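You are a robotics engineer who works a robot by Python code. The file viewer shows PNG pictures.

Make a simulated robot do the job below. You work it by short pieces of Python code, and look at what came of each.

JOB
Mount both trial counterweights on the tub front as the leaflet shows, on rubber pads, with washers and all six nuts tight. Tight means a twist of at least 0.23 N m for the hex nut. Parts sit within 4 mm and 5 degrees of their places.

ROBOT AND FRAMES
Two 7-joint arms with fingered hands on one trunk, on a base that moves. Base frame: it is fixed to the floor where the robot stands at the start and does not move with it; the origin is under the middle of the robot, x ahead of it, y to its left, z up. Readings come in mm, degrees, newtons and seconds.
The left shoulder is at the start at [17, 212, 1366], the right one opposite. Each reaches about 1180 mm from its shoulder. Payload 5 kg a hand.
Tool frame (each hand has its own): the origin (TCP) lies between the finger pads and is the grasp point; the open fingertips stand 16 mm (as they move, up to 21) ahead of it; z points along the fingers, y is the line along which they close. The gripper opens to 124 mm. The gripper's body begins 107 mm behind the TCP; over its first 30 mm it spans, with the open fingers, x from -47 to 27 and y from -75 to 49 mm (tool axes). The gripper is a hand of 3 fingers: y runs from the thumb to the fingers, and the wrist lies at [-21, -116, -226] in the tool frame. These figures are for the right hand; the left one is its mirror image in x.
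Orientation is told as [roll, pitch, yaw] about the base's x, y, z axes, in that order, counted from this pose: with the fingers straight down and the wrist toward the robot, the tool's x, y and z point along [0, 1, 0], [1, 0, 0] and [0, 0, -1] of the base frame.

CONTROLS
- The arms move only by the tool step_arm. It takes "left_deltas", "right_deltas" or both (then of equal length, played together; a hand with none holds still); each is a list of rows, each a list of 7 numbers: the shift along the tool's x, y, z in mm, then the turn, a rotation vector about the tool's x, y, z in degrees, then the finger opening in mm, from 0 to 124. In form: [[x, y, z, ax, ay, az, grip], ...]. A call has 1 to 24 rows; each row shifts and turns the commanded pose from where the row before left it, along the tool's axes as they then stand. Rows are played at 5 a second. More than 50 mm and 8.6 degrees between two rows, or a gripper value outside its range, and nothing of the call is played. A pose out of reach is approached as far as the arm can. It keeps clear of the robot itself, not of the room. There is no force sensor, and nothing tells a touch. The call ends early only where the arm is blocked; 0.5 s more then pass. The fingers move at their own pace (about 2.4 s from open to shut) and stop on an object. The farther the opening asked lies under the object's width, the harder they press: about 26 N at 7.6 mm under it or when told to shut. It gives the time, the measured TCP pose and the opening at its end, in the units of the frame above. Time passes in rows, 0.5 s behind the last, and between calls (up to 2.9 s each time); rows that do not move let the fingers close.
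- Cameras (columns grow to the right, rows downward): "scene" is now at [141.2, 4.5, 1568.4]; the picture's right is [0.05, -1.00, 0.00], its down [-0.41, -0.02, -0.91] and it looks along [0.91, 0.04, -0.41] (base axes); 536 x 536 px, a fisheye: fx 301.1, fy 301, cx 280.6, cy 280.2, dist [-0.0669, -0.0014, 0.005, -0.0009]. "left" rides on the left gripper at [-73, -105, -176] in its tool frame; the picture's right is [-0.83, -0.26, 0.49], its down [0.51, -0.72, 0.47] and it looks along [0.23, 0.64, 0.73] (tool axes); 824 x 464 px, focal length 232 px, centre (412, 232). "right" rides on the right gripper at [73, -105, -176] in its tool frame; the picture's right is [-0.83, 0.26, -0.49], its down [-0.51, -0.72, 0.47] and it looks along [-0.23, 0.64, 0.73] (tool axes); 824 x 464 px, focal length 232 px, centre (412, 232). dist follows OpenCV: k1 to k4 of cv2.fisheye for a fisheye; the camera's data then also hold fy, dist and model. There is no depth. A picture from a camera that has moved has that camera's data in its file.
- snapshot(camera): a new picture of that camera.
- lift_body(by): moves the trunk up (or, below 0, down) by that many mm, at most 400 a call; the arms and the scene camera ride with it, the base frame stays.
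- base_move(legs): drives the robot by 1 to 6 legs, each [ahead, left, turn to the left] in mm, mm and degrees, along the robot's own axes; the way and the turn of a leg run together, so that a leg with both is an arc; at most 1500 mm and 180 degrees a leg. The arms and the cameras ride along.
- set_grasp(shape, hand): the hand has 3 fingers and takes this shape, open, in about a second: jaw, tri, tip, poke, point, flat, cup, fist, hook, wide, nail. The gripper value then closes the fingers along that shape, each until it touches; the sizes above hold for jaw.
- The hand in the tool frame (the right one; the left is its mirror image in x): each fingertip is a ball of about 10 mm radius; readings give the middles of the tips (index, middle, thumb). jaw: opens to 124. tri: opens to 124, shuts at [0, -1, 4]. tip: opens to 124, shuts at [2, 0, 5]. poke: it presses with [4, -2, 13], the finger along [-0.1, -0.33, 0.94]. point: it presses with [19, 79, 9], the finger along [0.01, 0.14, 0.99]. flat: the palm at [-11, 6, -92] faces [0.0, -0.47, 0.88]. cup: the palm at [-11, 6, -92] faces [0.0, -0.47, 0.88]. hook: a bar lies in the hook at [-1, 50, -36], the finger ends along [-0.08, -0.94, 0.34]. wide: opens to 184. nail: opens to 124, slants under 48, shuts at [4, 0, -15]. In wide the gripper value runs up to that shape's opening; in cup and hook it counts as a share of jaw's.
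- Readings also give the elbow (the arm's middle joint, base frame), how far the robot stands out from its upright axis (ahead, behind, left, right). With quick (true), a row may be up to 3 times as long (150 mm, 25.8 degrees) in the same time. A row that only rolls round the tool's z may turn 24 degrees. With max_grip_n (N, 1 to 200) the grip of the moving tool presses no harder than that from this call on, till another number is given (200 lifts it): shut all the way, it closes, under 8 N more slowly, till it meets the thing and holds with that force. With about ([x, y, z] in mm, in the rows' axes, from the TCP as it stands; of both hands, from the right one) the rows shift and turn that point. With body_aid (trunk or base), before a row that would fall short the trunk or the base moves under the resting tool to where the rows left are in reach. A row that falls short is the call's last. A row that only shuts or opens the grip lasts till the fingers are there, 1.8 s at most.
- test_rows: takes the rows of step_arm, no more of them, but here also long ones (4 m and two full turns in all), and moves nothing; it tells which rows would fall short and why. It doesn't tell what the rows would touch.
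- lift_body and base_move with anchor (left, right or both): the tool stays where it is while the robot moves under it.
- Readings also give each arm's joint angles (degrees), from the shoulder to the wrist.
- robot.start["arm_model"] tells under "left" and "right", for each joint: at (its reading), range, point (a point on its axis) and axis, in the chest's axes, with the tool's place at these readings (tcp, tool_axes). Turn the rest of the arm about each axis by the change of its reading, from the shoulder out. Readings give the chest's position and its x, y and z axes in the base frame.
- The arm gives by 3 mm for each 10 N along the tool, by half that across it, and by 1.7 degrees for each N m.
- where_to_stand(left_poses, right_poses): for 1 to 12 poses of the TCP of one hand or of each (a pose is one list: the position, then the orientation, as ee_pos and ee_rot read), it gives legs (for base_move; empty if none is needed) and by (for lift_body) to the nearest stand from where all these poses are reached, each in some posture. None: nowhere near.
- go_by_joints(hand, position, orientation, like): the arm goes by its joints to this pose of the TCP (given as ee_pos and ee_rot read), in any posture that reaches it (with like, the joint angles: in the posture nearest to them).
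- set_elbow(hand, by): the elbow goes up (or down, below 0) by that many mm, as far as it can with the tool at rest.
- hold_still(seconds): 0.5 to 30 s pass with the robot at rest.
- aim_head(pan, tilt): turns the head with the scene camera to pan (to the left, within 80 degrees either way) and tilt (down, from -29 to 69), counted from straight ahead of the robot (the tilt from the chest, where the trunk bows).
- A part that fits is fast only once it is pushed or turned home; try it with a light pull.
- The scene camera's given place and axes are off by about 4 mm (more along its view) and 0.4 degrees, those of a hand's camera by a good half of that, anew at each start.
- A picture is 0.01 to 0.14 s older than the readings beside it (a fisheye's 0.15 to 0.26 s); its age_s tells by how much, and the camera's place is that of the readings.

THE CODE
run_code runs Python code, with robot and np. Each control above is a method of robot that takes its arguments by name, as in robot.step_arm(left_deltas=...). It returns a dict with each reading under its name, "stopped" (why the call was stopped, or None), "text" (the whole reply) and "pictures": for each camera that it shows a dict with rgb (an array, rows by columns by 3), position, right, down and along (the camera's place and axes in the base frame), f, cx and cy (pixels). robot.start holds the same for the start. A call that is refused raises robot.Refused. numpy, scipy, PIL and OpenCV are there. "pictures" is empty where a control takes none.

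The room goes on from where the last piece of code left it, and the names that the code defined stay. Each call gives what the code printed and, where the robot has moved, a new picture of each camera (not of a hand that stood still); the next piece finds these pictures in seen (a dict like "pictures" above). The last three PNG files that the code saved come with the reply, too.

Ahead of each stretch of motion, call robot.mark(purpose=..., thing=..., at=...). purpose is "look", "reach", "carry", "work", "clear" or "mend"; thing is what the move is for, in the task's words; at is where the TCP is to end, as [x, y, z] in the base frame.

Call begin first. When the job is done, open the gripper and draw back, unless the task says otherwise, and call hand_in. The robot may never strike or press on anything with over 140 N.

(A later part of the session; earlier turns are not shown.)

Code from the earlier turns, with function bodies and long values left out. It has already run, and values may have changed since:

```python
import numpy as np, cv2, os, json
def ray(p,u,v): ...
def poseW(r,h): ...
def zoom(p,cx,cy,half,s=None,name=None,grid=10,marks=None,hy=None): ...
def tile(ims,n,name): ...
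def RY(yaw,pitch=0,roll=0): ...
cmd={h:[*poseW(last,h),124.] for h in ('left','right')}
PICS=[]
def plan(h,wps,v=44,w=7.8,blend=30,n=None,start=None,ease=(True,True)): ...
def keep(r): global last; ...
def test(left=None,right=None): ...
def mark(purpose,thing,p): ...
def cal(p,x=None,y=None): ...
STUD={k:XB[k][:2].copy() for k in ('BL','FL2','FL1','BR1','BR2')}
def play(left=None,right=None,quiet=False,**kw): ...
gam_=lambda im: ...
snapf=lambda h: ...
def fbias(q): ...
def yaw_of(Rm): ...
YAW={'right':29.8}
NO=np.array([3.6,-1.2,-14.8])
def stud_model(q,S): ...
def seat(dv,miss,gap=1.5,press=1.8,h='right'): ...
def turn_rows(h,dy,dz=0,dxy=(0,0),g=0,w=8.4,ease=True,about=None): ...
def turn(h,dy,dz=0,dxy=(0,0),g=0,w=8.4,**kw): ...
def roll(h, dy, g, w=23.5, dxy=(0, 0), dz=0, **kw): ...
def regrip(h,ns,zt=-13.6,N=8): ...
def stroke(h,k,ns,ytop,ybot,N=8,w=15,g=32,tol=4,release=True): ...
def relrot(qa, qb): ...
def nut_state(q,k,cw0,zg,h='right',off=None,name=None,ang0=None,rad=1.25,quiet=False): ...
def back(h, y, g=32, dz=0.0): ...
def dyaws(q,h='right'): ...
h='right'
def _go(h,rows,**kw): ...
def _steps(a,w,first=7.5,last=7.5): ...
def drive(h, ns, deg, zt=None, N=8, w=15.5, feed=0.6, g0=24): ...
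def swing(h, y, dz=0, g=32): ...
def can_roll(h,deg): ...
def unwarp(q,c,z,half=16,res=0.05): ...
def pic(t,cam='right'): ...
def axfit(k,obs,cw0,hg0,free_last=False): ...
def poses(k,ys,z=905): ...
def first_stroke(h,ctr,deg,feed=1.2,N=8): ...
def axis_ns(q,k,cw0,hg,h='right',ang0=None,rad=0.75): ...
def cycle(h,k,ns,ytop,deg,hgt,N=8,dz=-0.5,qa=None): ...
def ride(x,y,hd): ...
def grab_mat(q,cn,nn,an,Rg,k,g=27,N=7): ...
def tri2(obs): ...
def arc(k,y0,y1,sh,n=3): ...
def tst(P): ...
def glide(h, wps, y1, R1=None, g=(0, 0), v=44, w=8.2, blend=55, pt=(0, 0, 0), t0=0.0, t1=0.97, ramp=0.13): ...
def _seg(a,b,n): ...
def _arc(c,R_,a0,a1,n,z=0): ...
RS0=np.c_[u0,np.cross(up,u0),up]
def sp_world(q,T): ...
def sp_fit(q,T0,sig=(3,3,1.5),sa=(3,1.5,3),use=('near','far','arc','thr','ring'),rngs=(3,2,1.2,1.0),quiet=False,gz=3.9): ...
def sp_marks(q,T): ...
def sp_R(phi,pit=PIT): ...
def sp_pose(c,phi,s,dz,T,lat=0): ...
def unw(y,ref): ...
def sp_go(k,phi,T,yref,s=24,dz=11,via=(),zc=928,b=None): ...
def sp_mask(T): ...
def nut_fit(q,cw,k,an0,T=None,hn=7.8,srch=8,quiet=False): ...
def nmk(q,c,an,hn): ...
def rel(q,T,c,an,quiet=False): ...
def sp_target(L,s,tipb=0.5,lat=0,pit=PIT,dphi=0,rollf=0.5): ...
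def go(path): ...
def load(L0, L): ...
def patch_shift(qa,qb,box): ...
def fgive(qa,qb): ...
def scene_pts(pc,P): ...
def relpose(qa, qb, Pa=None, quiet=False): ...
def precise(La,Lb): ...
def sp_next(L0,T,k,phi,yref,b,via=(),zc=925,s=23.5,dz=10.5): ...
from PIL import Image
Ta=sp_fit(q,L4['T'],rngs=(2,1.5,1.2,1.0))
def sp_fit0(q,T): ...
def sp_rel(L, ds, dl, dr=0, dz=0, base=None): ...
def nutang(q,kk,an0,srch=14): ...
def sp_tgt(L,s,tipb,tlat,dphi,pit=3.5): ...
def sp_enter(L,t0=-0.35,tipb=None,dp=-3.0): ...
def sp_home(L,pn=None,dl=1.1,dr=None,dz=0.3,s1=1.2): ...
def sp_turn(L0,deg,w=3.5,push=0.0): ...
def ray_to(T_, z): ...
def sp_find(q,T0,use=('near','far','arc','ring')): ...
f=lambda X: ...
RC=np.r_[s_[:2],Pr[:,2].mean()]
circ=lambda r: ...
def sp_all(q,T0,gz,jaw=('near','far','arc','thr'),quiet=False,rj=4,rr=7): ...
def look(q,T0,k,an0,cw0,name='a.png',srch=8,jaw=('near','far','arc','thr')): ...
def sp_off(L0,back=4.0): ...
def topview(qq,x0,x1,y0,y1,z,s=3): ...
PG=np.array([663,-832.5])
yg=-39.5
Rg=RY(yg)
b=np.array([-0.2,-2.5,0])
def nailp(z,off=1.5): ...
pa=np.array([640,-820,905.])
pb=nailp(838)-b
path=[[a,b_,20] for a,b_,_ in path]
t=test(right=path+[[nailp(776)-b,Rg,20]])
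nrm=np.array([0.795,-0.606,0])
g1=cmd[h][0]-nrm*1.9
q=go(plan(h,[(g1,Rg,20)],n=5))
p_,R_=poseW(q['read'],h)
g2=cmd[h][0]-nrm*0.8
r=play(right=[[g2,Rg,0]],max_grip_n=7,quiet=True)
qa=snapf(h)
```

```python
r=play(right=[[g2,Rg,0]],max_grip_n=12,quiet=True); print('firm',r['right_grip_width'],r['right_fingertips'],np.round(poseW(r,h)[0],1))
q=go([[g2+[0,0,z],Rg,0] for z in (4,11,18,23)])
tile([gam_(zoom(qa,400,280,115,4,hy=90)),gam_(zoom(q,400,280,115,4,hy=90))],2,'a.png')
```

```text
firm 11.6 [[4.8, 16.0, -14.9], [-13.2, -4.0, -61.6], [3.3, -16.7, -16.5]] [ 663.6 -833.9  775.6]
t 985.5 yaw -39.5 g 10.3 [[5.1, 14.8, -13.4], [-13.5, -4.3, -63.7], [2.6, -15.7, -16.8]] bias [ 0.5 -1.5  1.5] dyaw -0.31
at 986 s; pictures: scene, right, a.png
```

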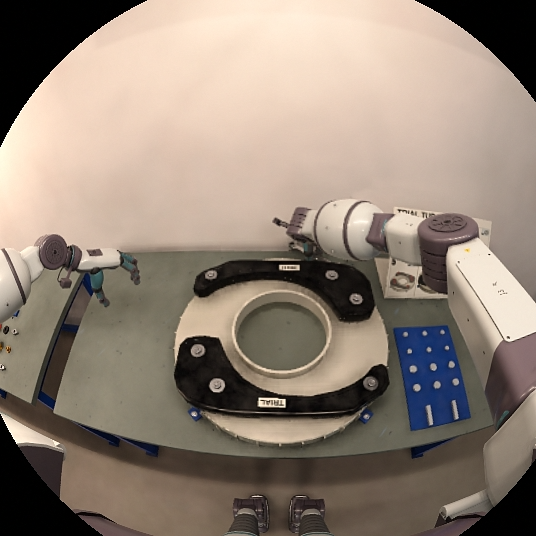

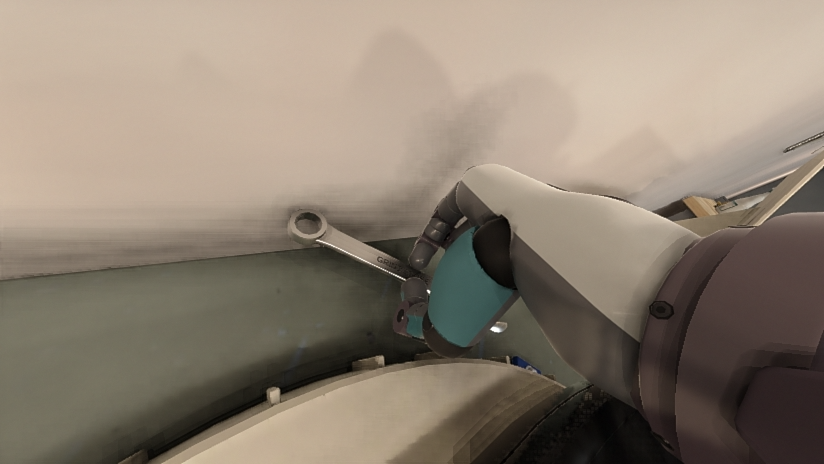

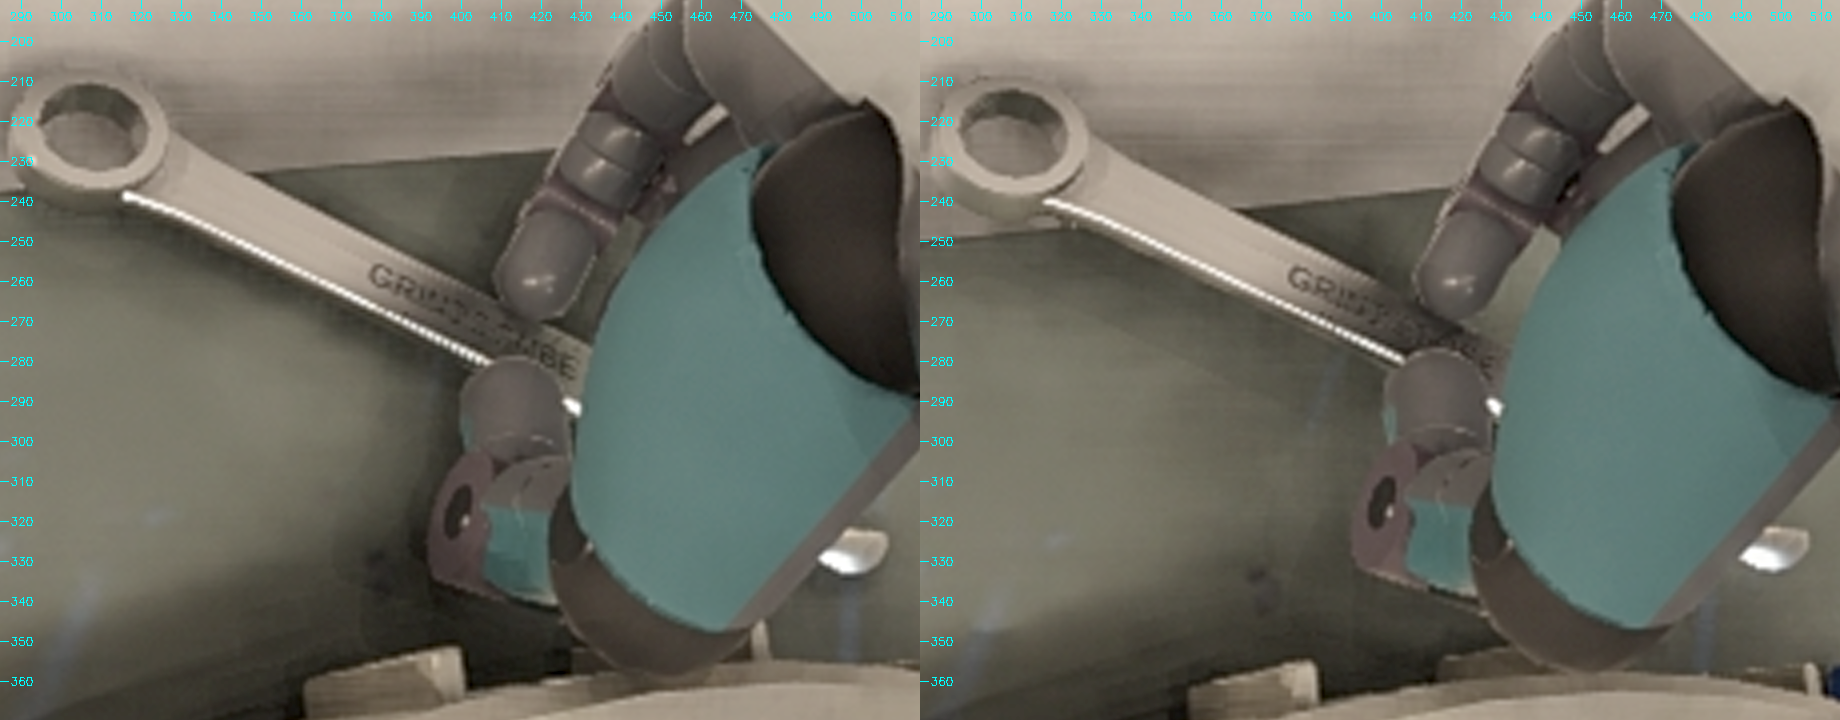

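```python
p1=cmd[h][0]+[-12,-2,0]; p1[2]=905; mark('mend','spanner',p1); qb=q
q=go(plan(h,[(np.r_[cmd[h][0][:2],850],Rg,0),(p1,Rg,0)],v=22,blend=20))
tile([gam_(zoom(qb,400,280,115,4,hy=90)),gam_(zoom(q,400,280,115,4,hy=90))],2,'a.png')
```

```text
t 987.5 yaw -39.5 g 10.0 [[5.2, 13.8, -14.3], [-13.5, -4.3, -63.7], [3.6, -16.6, -15.8]] bias [ 0.4 -1.7  1.3] dyaw -0.24
at 988 s; pictures: scene, right, a.png
```

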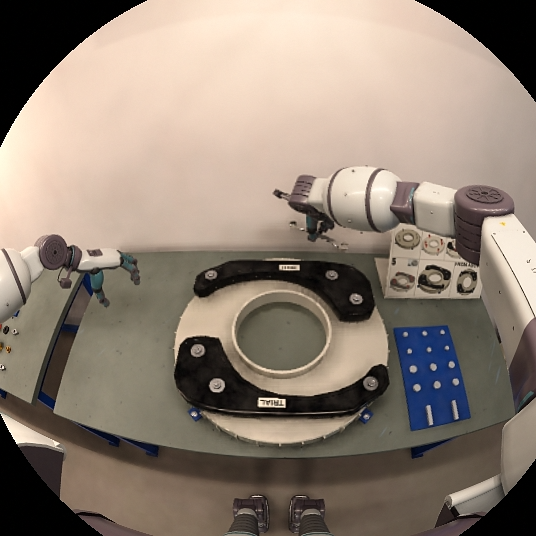

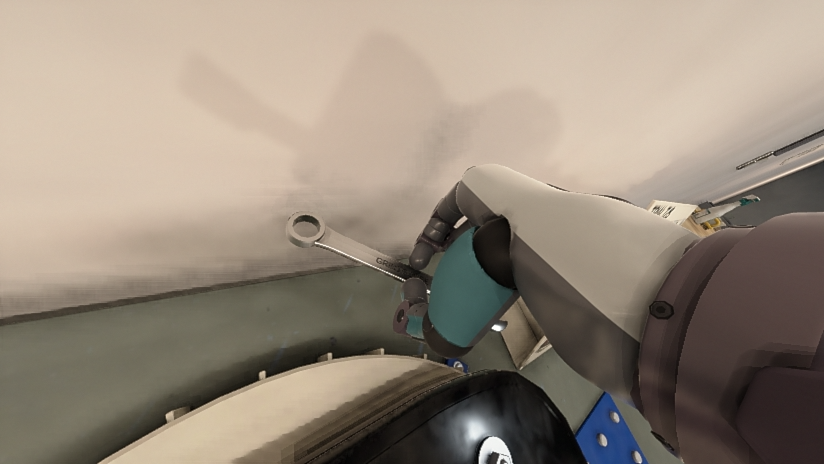

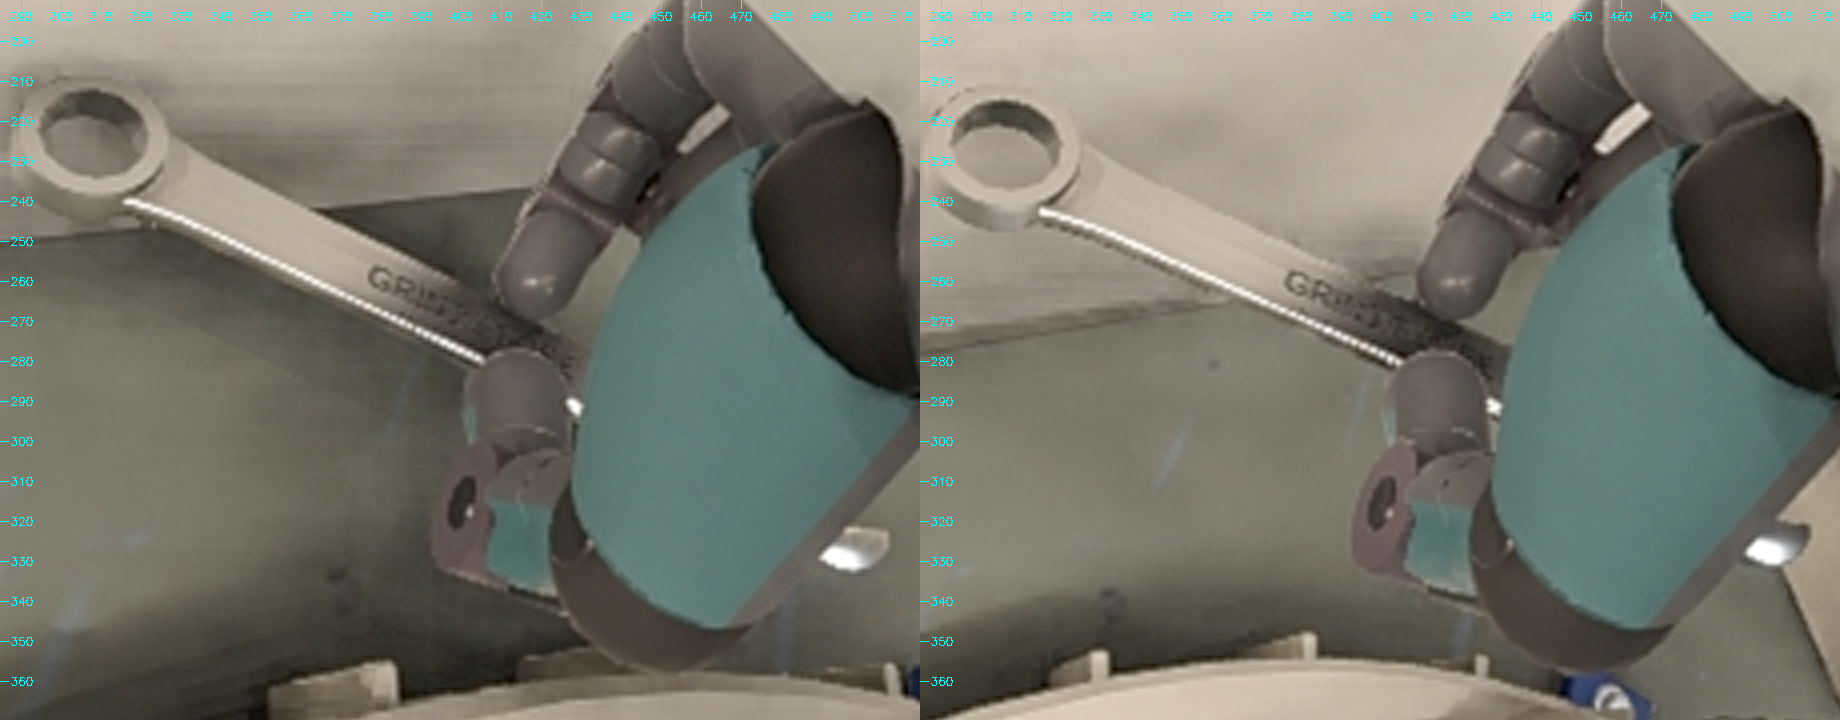

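```python
p_,R_=poseW(q['read'],h); pc=cal(q)
d=R_.T@ray(pc,306,226.5); o=R_.T@(pc['position']-p_); ringT=o+d*(-11-o[2])/d[2]; pin=np.array([4.4,-1.4,-6.5]); ax=ringT-pin; print('ring in tool',np.round(ringT,1),'dist',round(np.linalg.norm(ax[:2]),1),'angle',round(np.degrees(np.arctan2(ax[1],ax[0])),1))
# the ring is to point along +y (90.6 deg); a tool direction at angle a lies at yaw+90-a
a_=np.degrees(np.arctan2(ax[1],ax[0])); y1=0.6+a_; ringW=np.array([76.6,-1264.4])+(RS0@RC)[:2]; print('ring place',ringW,'yaw',y1)
R1=RY(y1); p1=np.r_[ringW-(R1@ringT)[:2],815]-np.array([0.4,-1.5,1.3]); print(p1)
path=glide(h,[[430,-885,914],[215,-1090,905],[p1[0]+15,p1[1]+12,860],p1],y1,R1,v=40,blend=60,t0=0.25,t1=0.8)
t=test(right=path+[[p1-[0,0,24],R1,0]]); assert 'every row' in t['text']
mark('mend','spanner',p1-[0,0,22]); q=go(path)
tile([topview(q,10,150,-1290,-1040,797,4),gam_(zoom(q,400,280,115,3,hy=93))],2,'a.png') if False else Image.fromarray(topview(q,10,150,-1290,-1040,797,5)).save('a.png')
```

```text
ring in tool [ 99.5  -9.5 -11. ] dist 95.4 angle -4.9
ring place [   75.6 -1074.7] yaw -4.2958209135415215
[   77.3 -1173.1   813.7]
21 rows: every row is in reach
right fingertips at the last pose, as now bent (base frame): [[1384.0, -927.0, 798.0], [1381.0, -953.0, 847.0], [1361.0, -947.0, 800.0]]
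t 992.5 yaw -4.3 g 6.0 [[5.9, 11.8, -14.2], [-12.8, -2.7, -70.8], [3.1, -17.7, -15.4]] bias [ 1.4  1.5 -5.4] dyaw -0.48
at 993 s; pictures: scene, right, a.png
```

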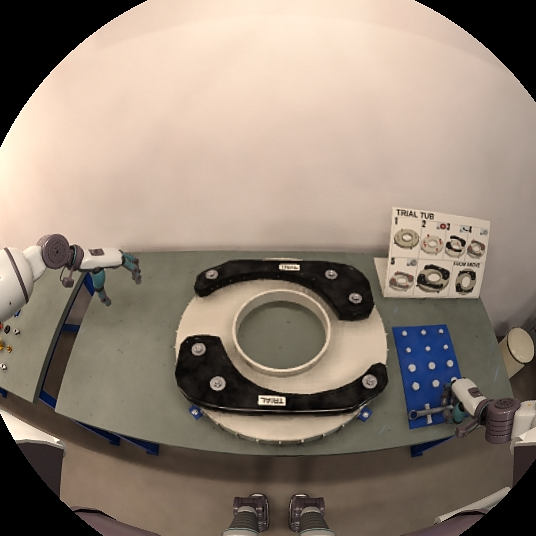

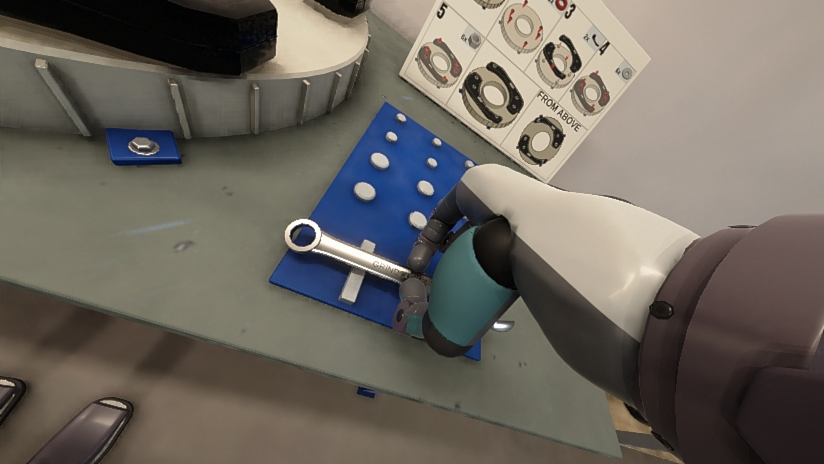

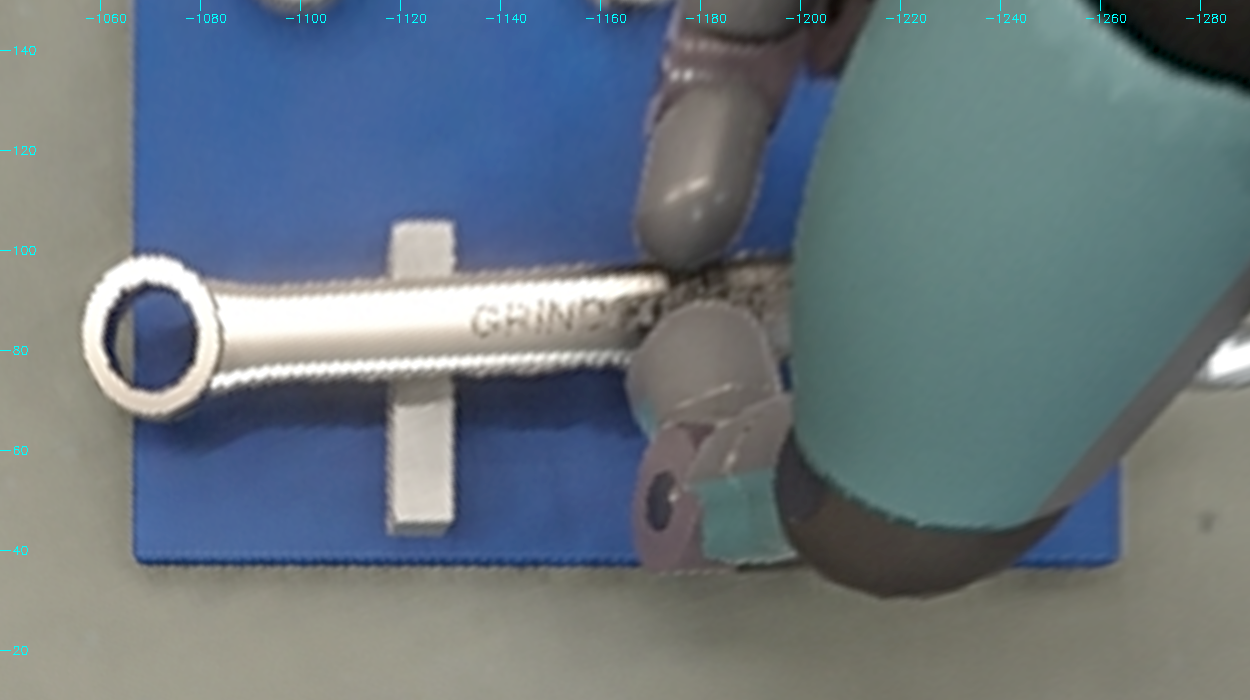

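```python
p0=cmd[h][0].copy(); qb=q
q=go([[p0+[-1.0*f,0,-15*f],R1,0] for f in (0.25,0.6,0.87,1)])
print(np.round(poseW(q['read'],h)[0],1))
tile([gam_(zoom(qb,400,280,115,4,hy=70)),gam_(zoom(q,400,280,115,4,hy=70))],2,'b.png'); Image.fromarray(topview(q,10,150,-1290,-1040,797,5)).save('a.png')
```

```text
t 994.5 yaw -4.3 g 6.4 [[7.3, 12.6, -15.4], [-12.8, -2.7, -70.8], [3.1, -16.1, -15.4]] bias [-0.6  0.5 -4.8] dyaw -0.48
[   75.7 -1172.6   793.9]
at 994 s; pictures: scene, right, b.png, a.png
```

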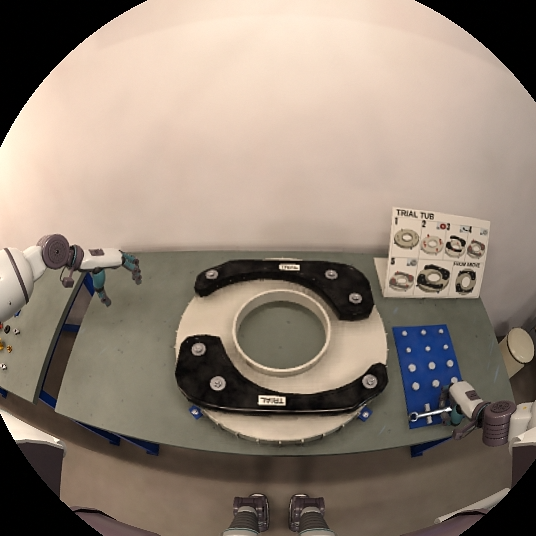

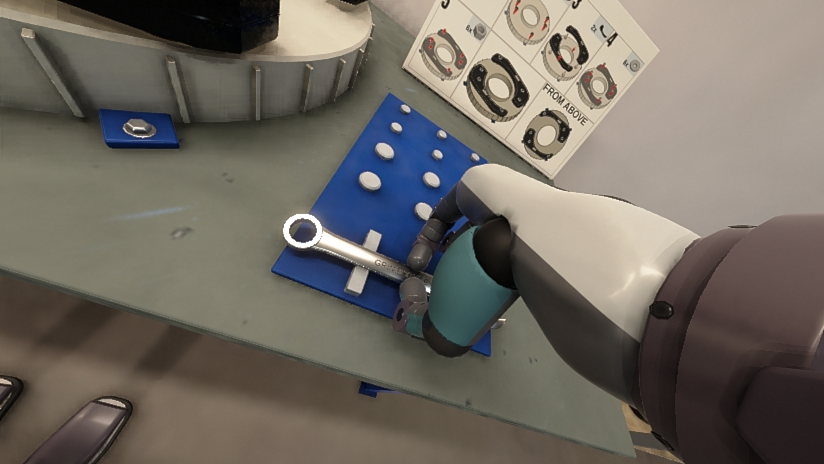

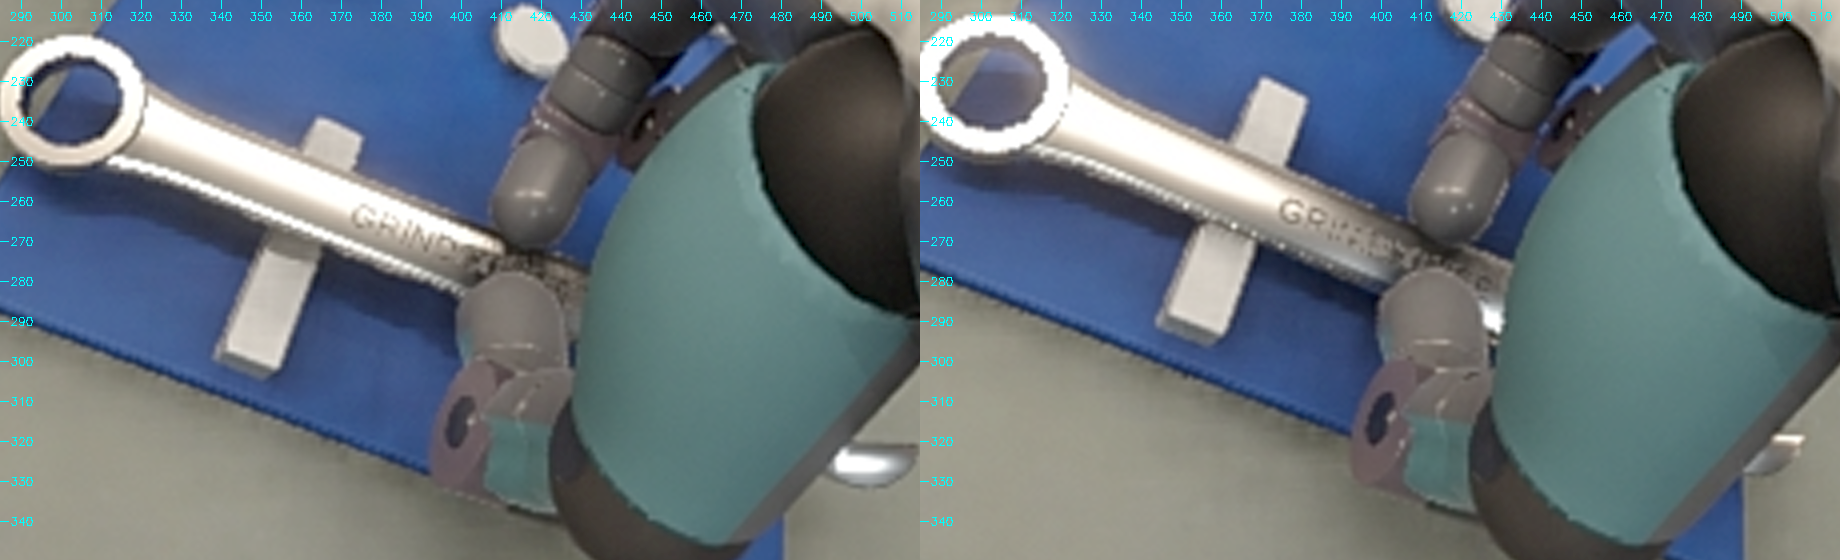

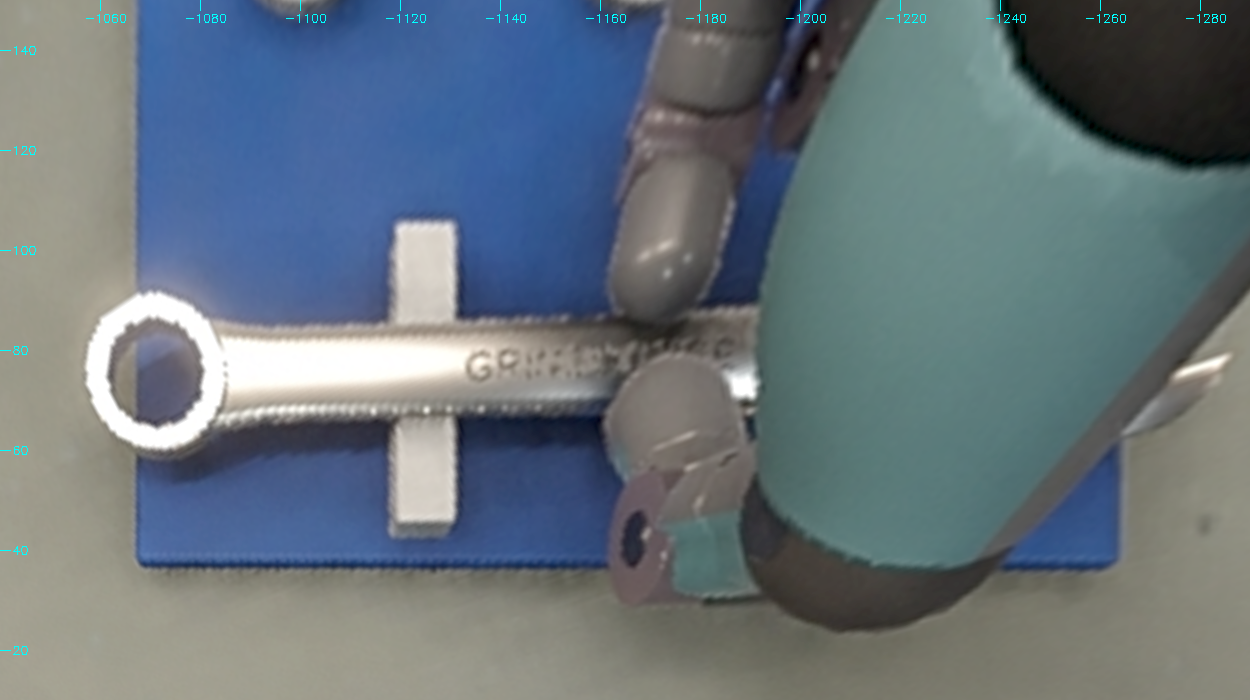

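```python
p0=cmd[h][0].copy(); pu=np.array([75.5,-1175.5,838.]); mark('mend','spanner',[75.3,-1175.5,802])
up_=[[p0,R1,22],[p0+[0,0,5],R1,26],[p0+[0,0,20],R1,32],[pu,R1,40]]
y0=YAW[h]; ys=y0+(180.5-y0)*np.cumsum([0.5,1,1,1,1,1,1,1,0.5])/8; rl=[[pu,RY(y_),38] for y_ in ys]
t=test(right=up_+rl+[[pu-[0,0,35],RY(180.5),38]]); print(t['text'][:200]); assert 'every row' in t['text']
play(right=up_,quiet=True); qu=snapf(h)
r=robot.set_grasp(shape='jaw',hand='right'); keep(r)
r=play(right=rl,quiet=True); YAW[h]=180.5; q=snapf(h); print(r['t'],r['right_grip_width'],r['right_fingertips'],fbias(q),dyaws(q)[0])
tile([topview(qu,30,130,-1300,-1050,801,6),topview(q,30,130,-1300,-1050,801,6)],1,'a.png')
```

```text
14 rows: every row is in reach
right fingertips at the last pose, as now bent (base frame): [[1372.0, -957.0, 812.0], [1370.0, -932.0, 868.0], [1391.0, -934.0, 812.0]]
every row is in reach
right fingertips at the last pose, as now bent (base frame): [[1372.0, -957.0, 812.0], [1370.0, -932.0, 868.0], [1391.0, -934.0, 812.0]]
1002.3 40.1 [[7.8, 28.7, 4.5], [-16.2, 29.1, 4.1], [0.1, -29.9, 3.1]] [-0.2 -0.5 -6.5] -0.2
at 1002 s; pictures: scene, right, a.png
```

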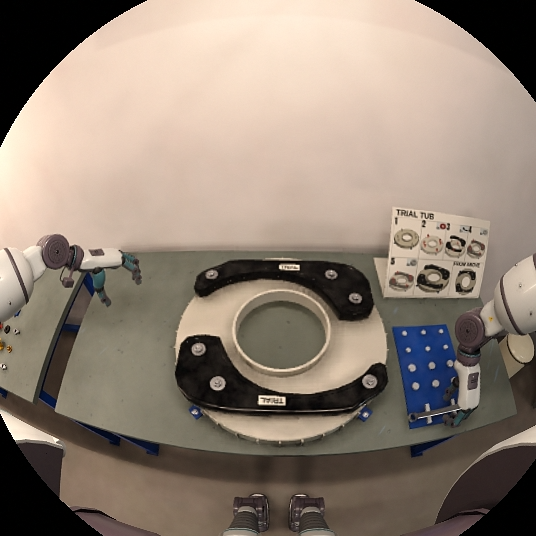

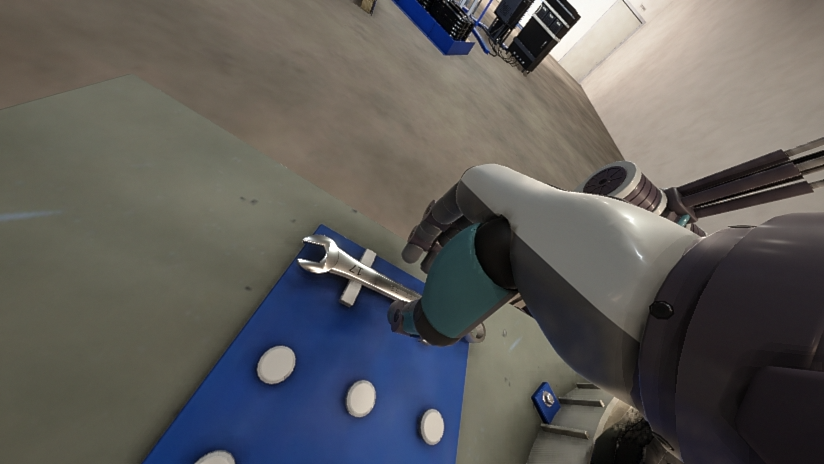

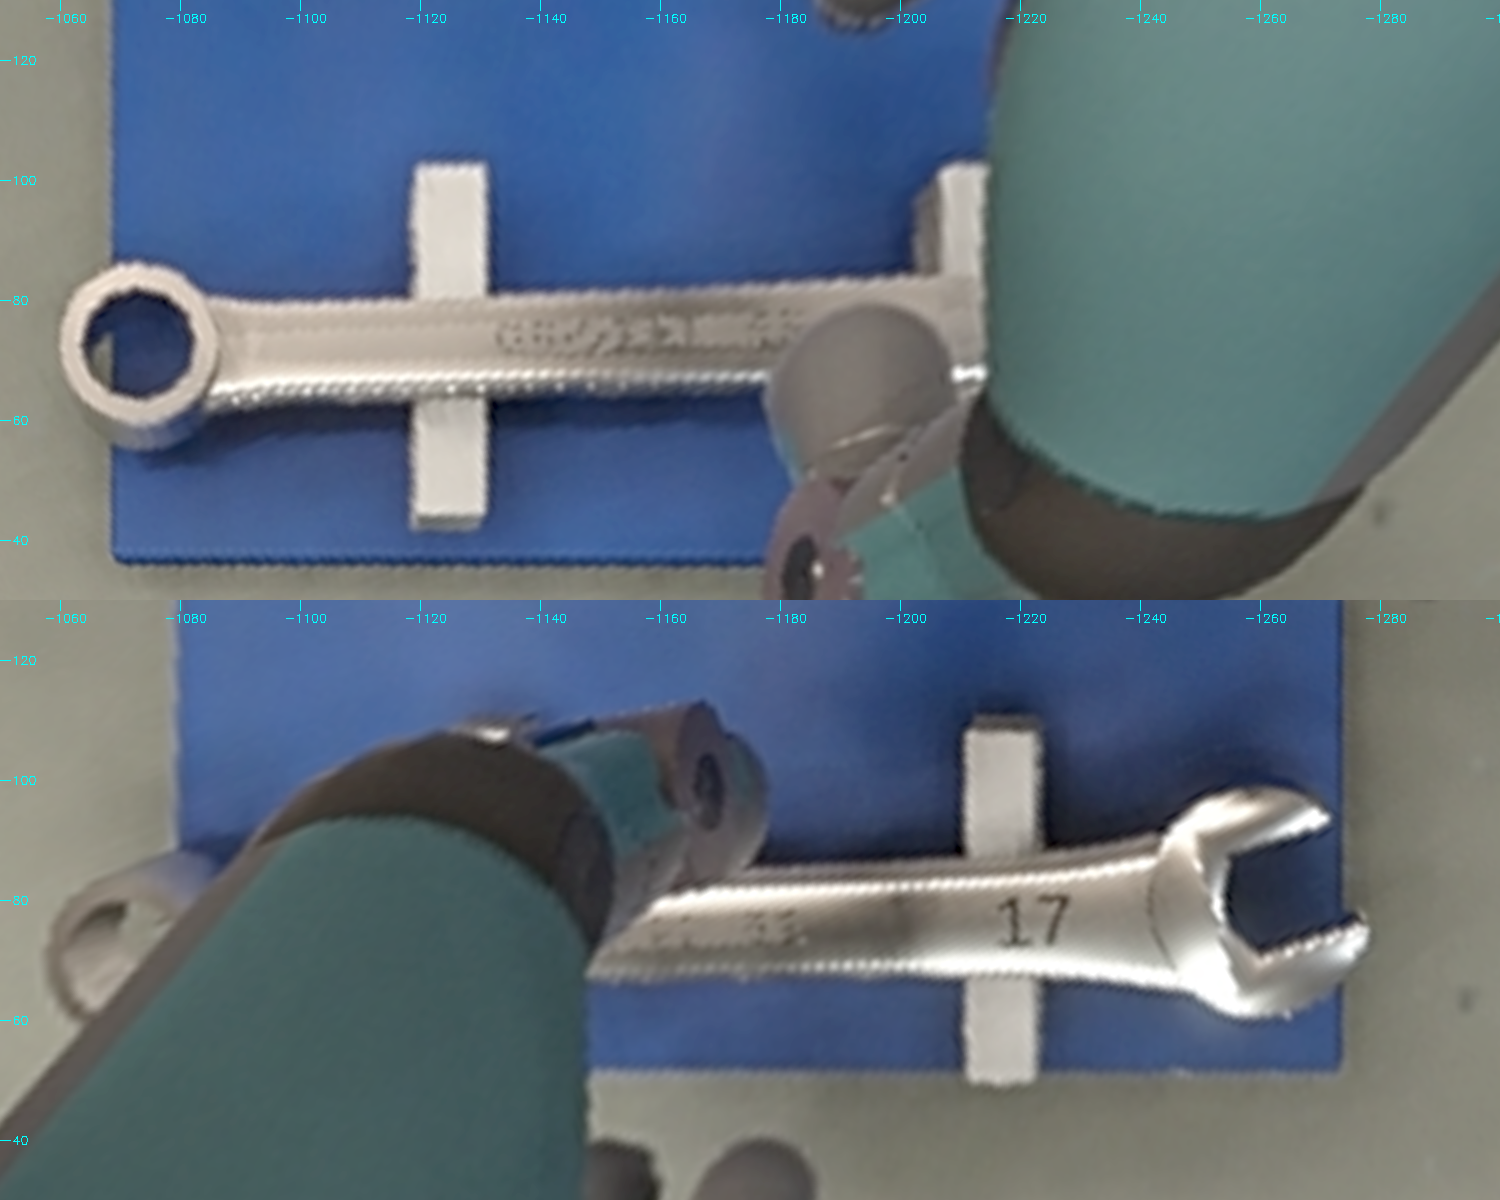

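```python
Rg=RY(181.5); b=fbias(q); gt=np.array([75.0,-1177.6,802.2])-b
q=go(plan(h,[(gt,Rg,26)],n=5)); print(np.round(poseW(q['read'],h)[0],1))
T0=(np.array([85,-5.0,-0.5]),Ta[1]); Tq=sp_all(q,T0,2.5,rj=6,rr=8); 
c_,Rw_=sp_world(q,Tq); print(np.round(c_,1))
tile([gam_(zoom(q,410,280,115,4,hy=75,marks=sp_marks(q,Tq))),gam_(zoom(pic(GL0_t) if 'GL0_t' in globals() else q,410,280,115,4,hy=75))],2,'a.png')
```

```text
t 1003.8 yaw 181.5 g 29.8 [[8.2, 22.9, 5.9], [-14.8, 24.5, 3.7], [-0.2, -24.4, 2.5]] bias [-0.2  0.9 -5.8] dyaw -0.22
[   74.9 -1176.2   802.9]
shifts (np.float64(1.0), np.float64(-0.5)) (np.float64(-4.0), np.float64(1.5))
jaw in tool [84.97, -3.75, 0.78] axis -16.07 normal [1.0, -0.7] grip [-1.2, -0.8, 2.4] inl 49 / 69
[   80.6 -1261.1   801.8]
at 1004 s; pictures: scene, right, a.png
```

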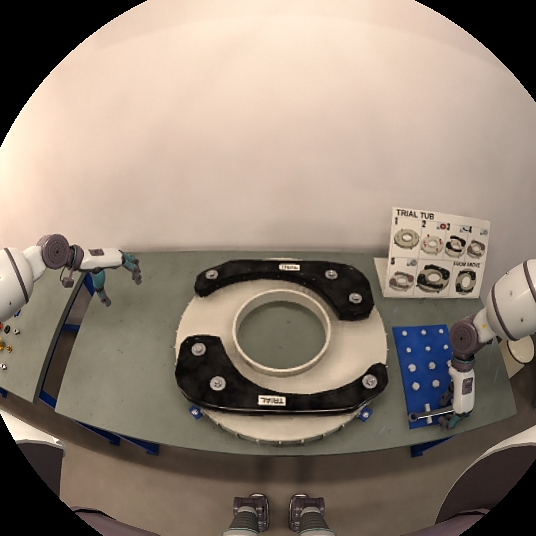

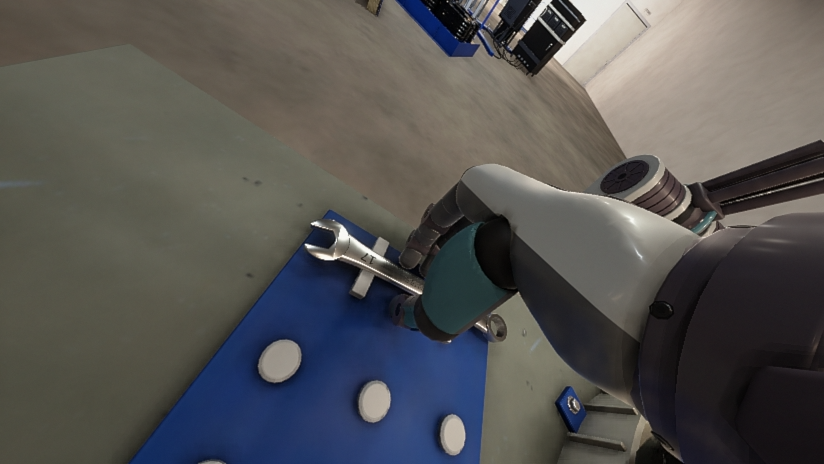

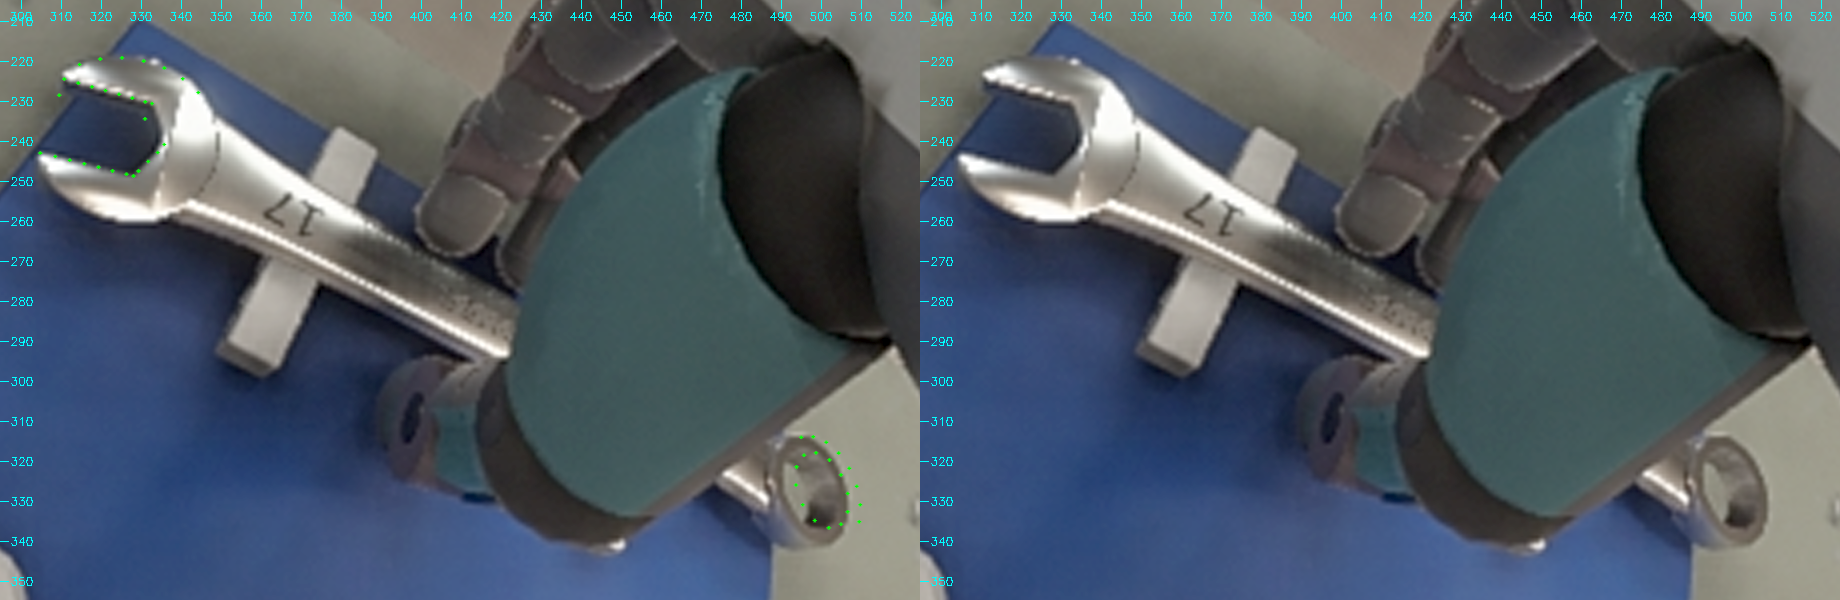

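```python
g2=cmd[h][0]+[0,-0.8,-1.7]
r=play(right=[[g2,Rg,22]],quiet=True); print(np.round(poseW(r,h)[0],1))
r=play(right=[[g2,Rg,0]],max_grip_n=19,quiet=True); qa=snapf(h); print('shut',r['right_grip_width'],r['right_fingertips'],np.round(poseW(r,h)[0],1))
mark('carry','spanner',[330,-490,915])
q=go([[g2+[0,0,z],Rg,0] for z in (3,10,20,28)])
old=[x for x in PICS if x['cam']=='right' and x['read'].get('right_shape')=='jaw' and 850<x['read']['t']<945]; print([(x['read']['t'],x['read']['right_grip_width'],round(x['read']['right_ee_pos'][2])) for x in old])
qo=[x for x in old if x['read']['right_grip_width']<13][0]
tile([gam_(zoom(x,410,280,115,4,hy=75)) for x in (qa,q,qo)],2,'a.png')
```

```text
[   74.1 -1178.7   801.2]
shut 12.3 [[8.9, 17.0, 5.1], [-15.4, 16.7, 5.2], [-0.4, -17.9, 3.9]] [   74.6 -1175.7   802.1]
t 1006.4 yaw 181.5 g 13.8 [[9.0, 15.5, 4.4], [-14.7, 16.9, 5.0], [0.7, -15.4, 3.1]] bias [-1.5 -0.3 -6. ] dyaw -0.26
[(921.3, 121.9, 959), (928.1, 44.0, 828), (929.3, 35.3, 803), (930.9, 11.7, 803), (932.4, 11.5, 845), (935.4, 11.6, 907), (936.3, 11.6, 905), (937.6, 11.6, 905), (938.7, 11.6, 903), (939.7, 11.5, 907), (941.3, 11.6, 905)]
at 1006 s; pictures: scene, right, a.png
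```

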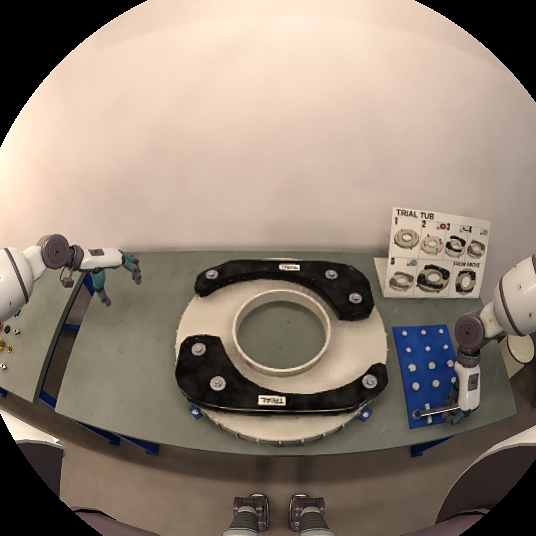

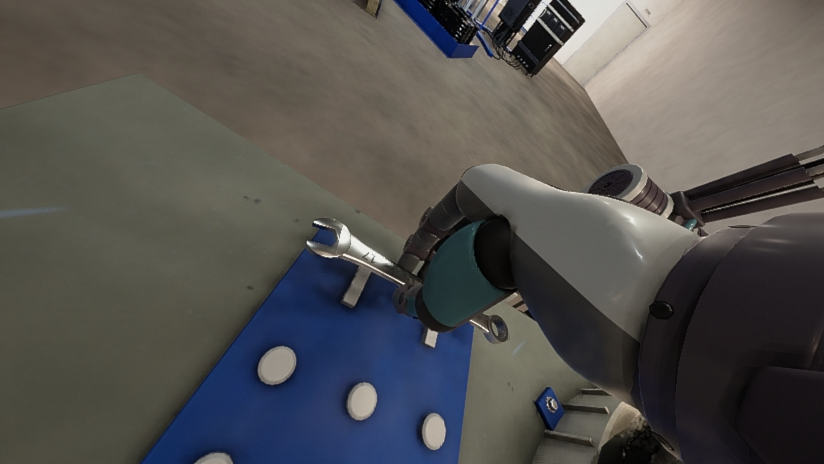

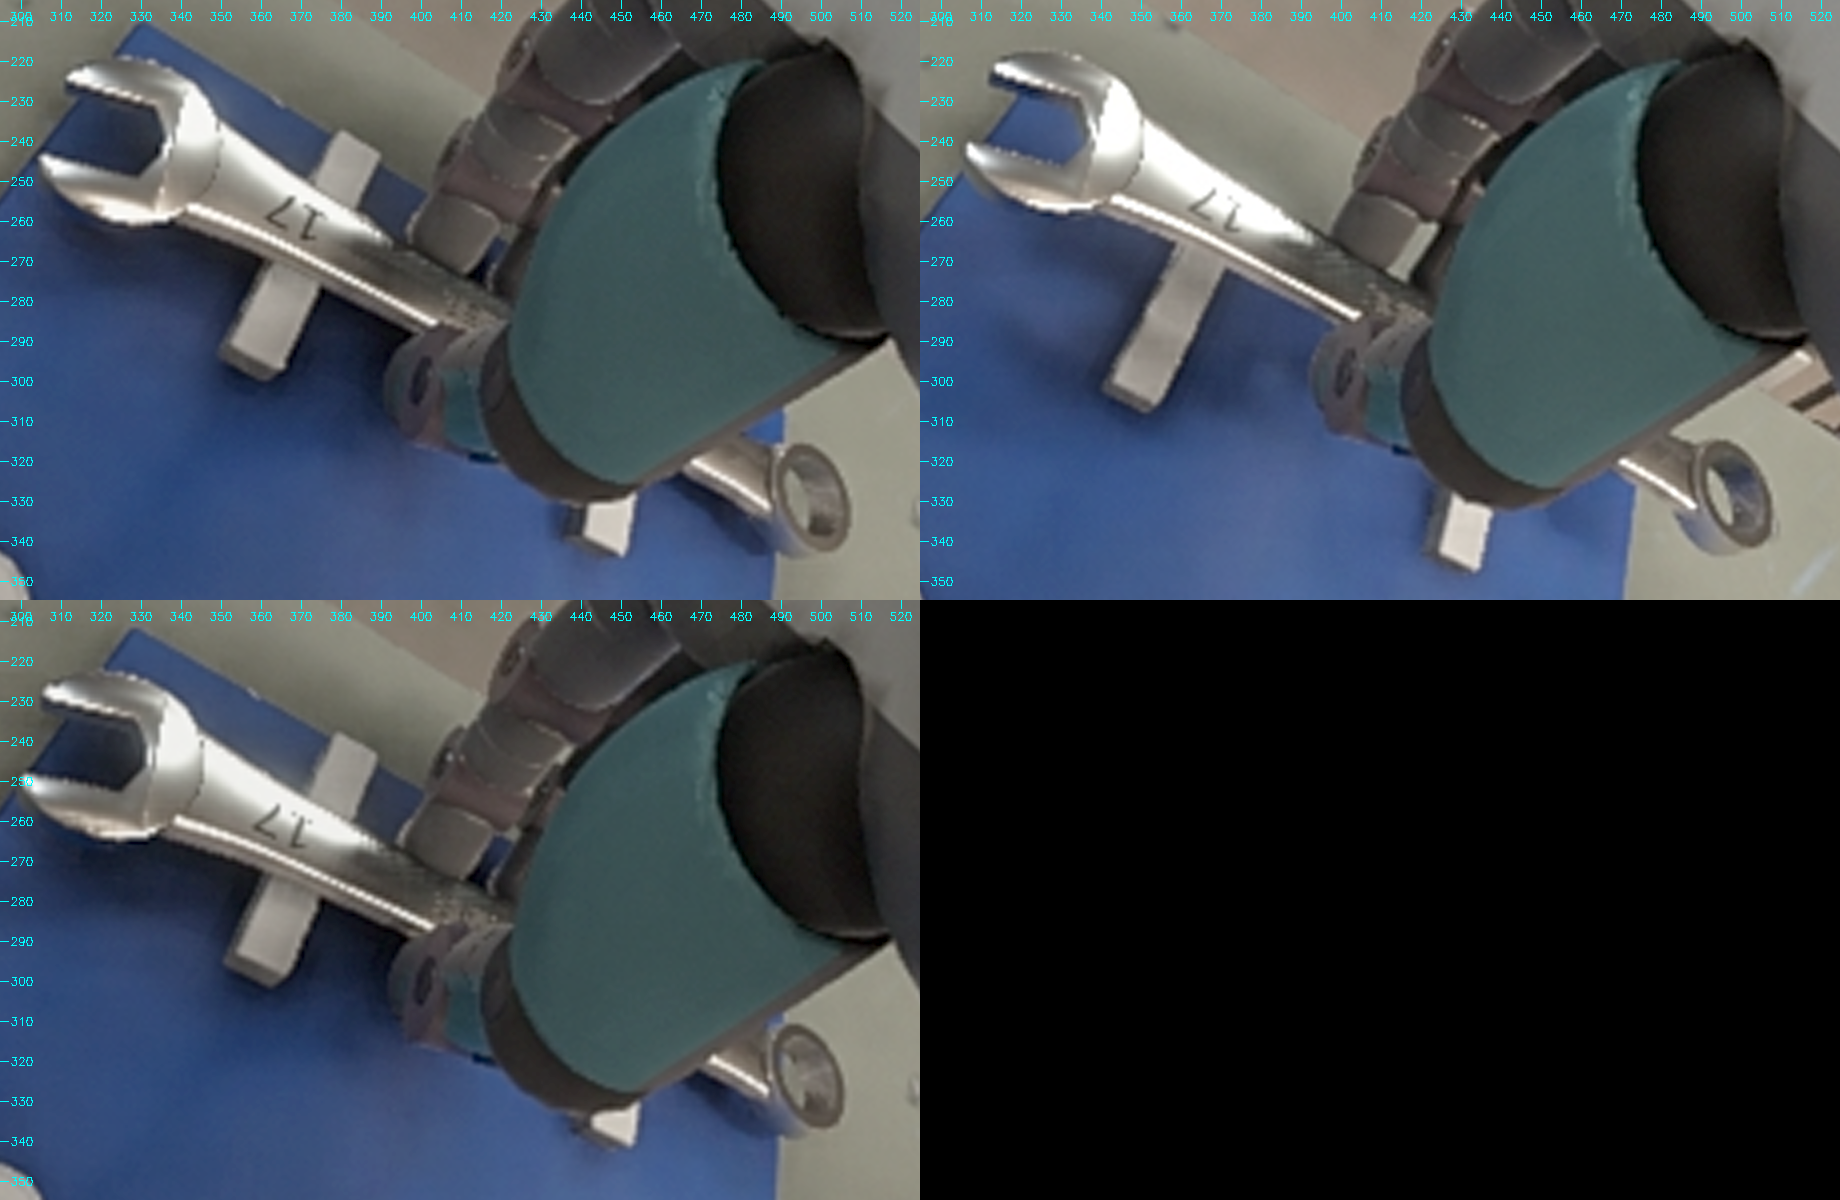

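```python
GZ=2.3
Tq=sp_all(q,(np.array([84.5,-3.0,-0.8]),Ta[1]),GZ,rj=5,rr=8); Tq=sp_all(q,Tq,GZ,rj=2,rr=3)
Tq2=sp_fit(q,Tq,use=('near','far','arc','thr','hole','ring'),rngs=(1.5,1.2,1.0),gz=GZ,sa=(8,1.5,3))
tile([gam_(zoom(q,326,238,40,10,hy=32,marks=sp_marks(q,Tq2))),gam_(zoom(q,497,327,40,10,hy=32,marks=sp_marks(q,Tq2)))],2,'a.png')
PIT=7.5; sp_R.__defaults__=(PIT,)
def arc_(kk,phi0,deg,T_): c=np.r_[STUD[kk],891.9]; return [[*sp_pose(c,phi0,23,12,T_),0]]+[[*sp_pose(c,phi0-d,1.5,9,T_),0] for d in np.linspace(0,deg,4)]
def mid(a,b,ya,yb,n=2):
    out=[]
    for f in np.linspace(0,1,n+2)[1:-1]: p=a+(b-a)*f; p[2]=935; out.append([p,RY(ya+(yb-ya)*f),0])
    return out
A1=arc_('FL2',212.5,76,Tq2); A2=arc_('BL',165.5,76,Tq2); A3=arc_('FL1',195,88,Tq2)
for A in (A1,A2,A3): print([(np.round(p).tolist(),round(yaw_of(R_))) for p,R_,_ in A])
path=mid(cmd[h][0],A1[0][0],181,105)+A1+mid(A1[-1][0],A2[0][0],29,58,1)+A2+mid(A2[-1][0],A3[0][0],-18,88,2)+A3
t=test(right=path)
```

```text
shifts (np.float64(0.5), np.float64(0.0)) (np.float64(-6.0), np.float64(4.0))
jaw in tool [84.32, -2.67, -1.31] axis -15.58 normal [-0.4, 0.9] grip [-1.8, -0.6, 2.5] inl 57 / 81
shifts (np.float64(0.0), np.float64(-0.5)) (np.float64(0.0), np.float64(0.5))
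jaw in tool [84.32, -2.39, -1.15] axis -15.5 normal [-0.3, 1.7] grip [-1.8, -0.4, 2.6] inl 60 / 81
jaw in tool [84.26, -2.21, -1.12] axis -15.44 normal [-0.3, 3.0] grip [-1.8, -0.4, 2.6] inl 59 / 81
[([335.0, -476.0, 914.0], 108), ([317.0, -487.0, 911.0], 108), ([321.0, -525.0, 911.0], 82), ([308.0, -560.0, 911.0], 57), ([282.0, -586.0, 911.0], 32)]
[([585.0, -555.0, 914.0], 61), ([564.0, -550.0, 911.0], 61), ([539.0, -578.0, 911.0], 35), ([505.0, -593.0, 911.0], 10), ([468.0, -592.0, 911.0], -15)]
[([253.0, -567.0, 914.0], 90), ([232.0, -573.0, 911.0], 90), ([222.0, -615.0, 911.0], 61), ([193.0, -646.0, 911.0], 31), ([152.0, -659.0, 911.0], 2)]
20 rows: right hand would fall short: row 2, 3, 4, 5, 6, 7, 8, 9, 10, 11, 12, 13, 14, 15, 16, 17, 18, 19, 20 (row 2: joint 1, 2 at its end (1 is at the shoulder); short by 93.0 mm and 9.0 degrees; another posture of the arm reaches the last pose; with body_aid the robot looks for a place from which the rows are in reach)
right fingertips at the last pose, as now bent (base frame): [[1104.0, -486.0, 904.0], [1120.0, -503.0, 907.0], [1085.0, -514.0, 904.0]]
at 1006 s; pictures: scene, a.png
```

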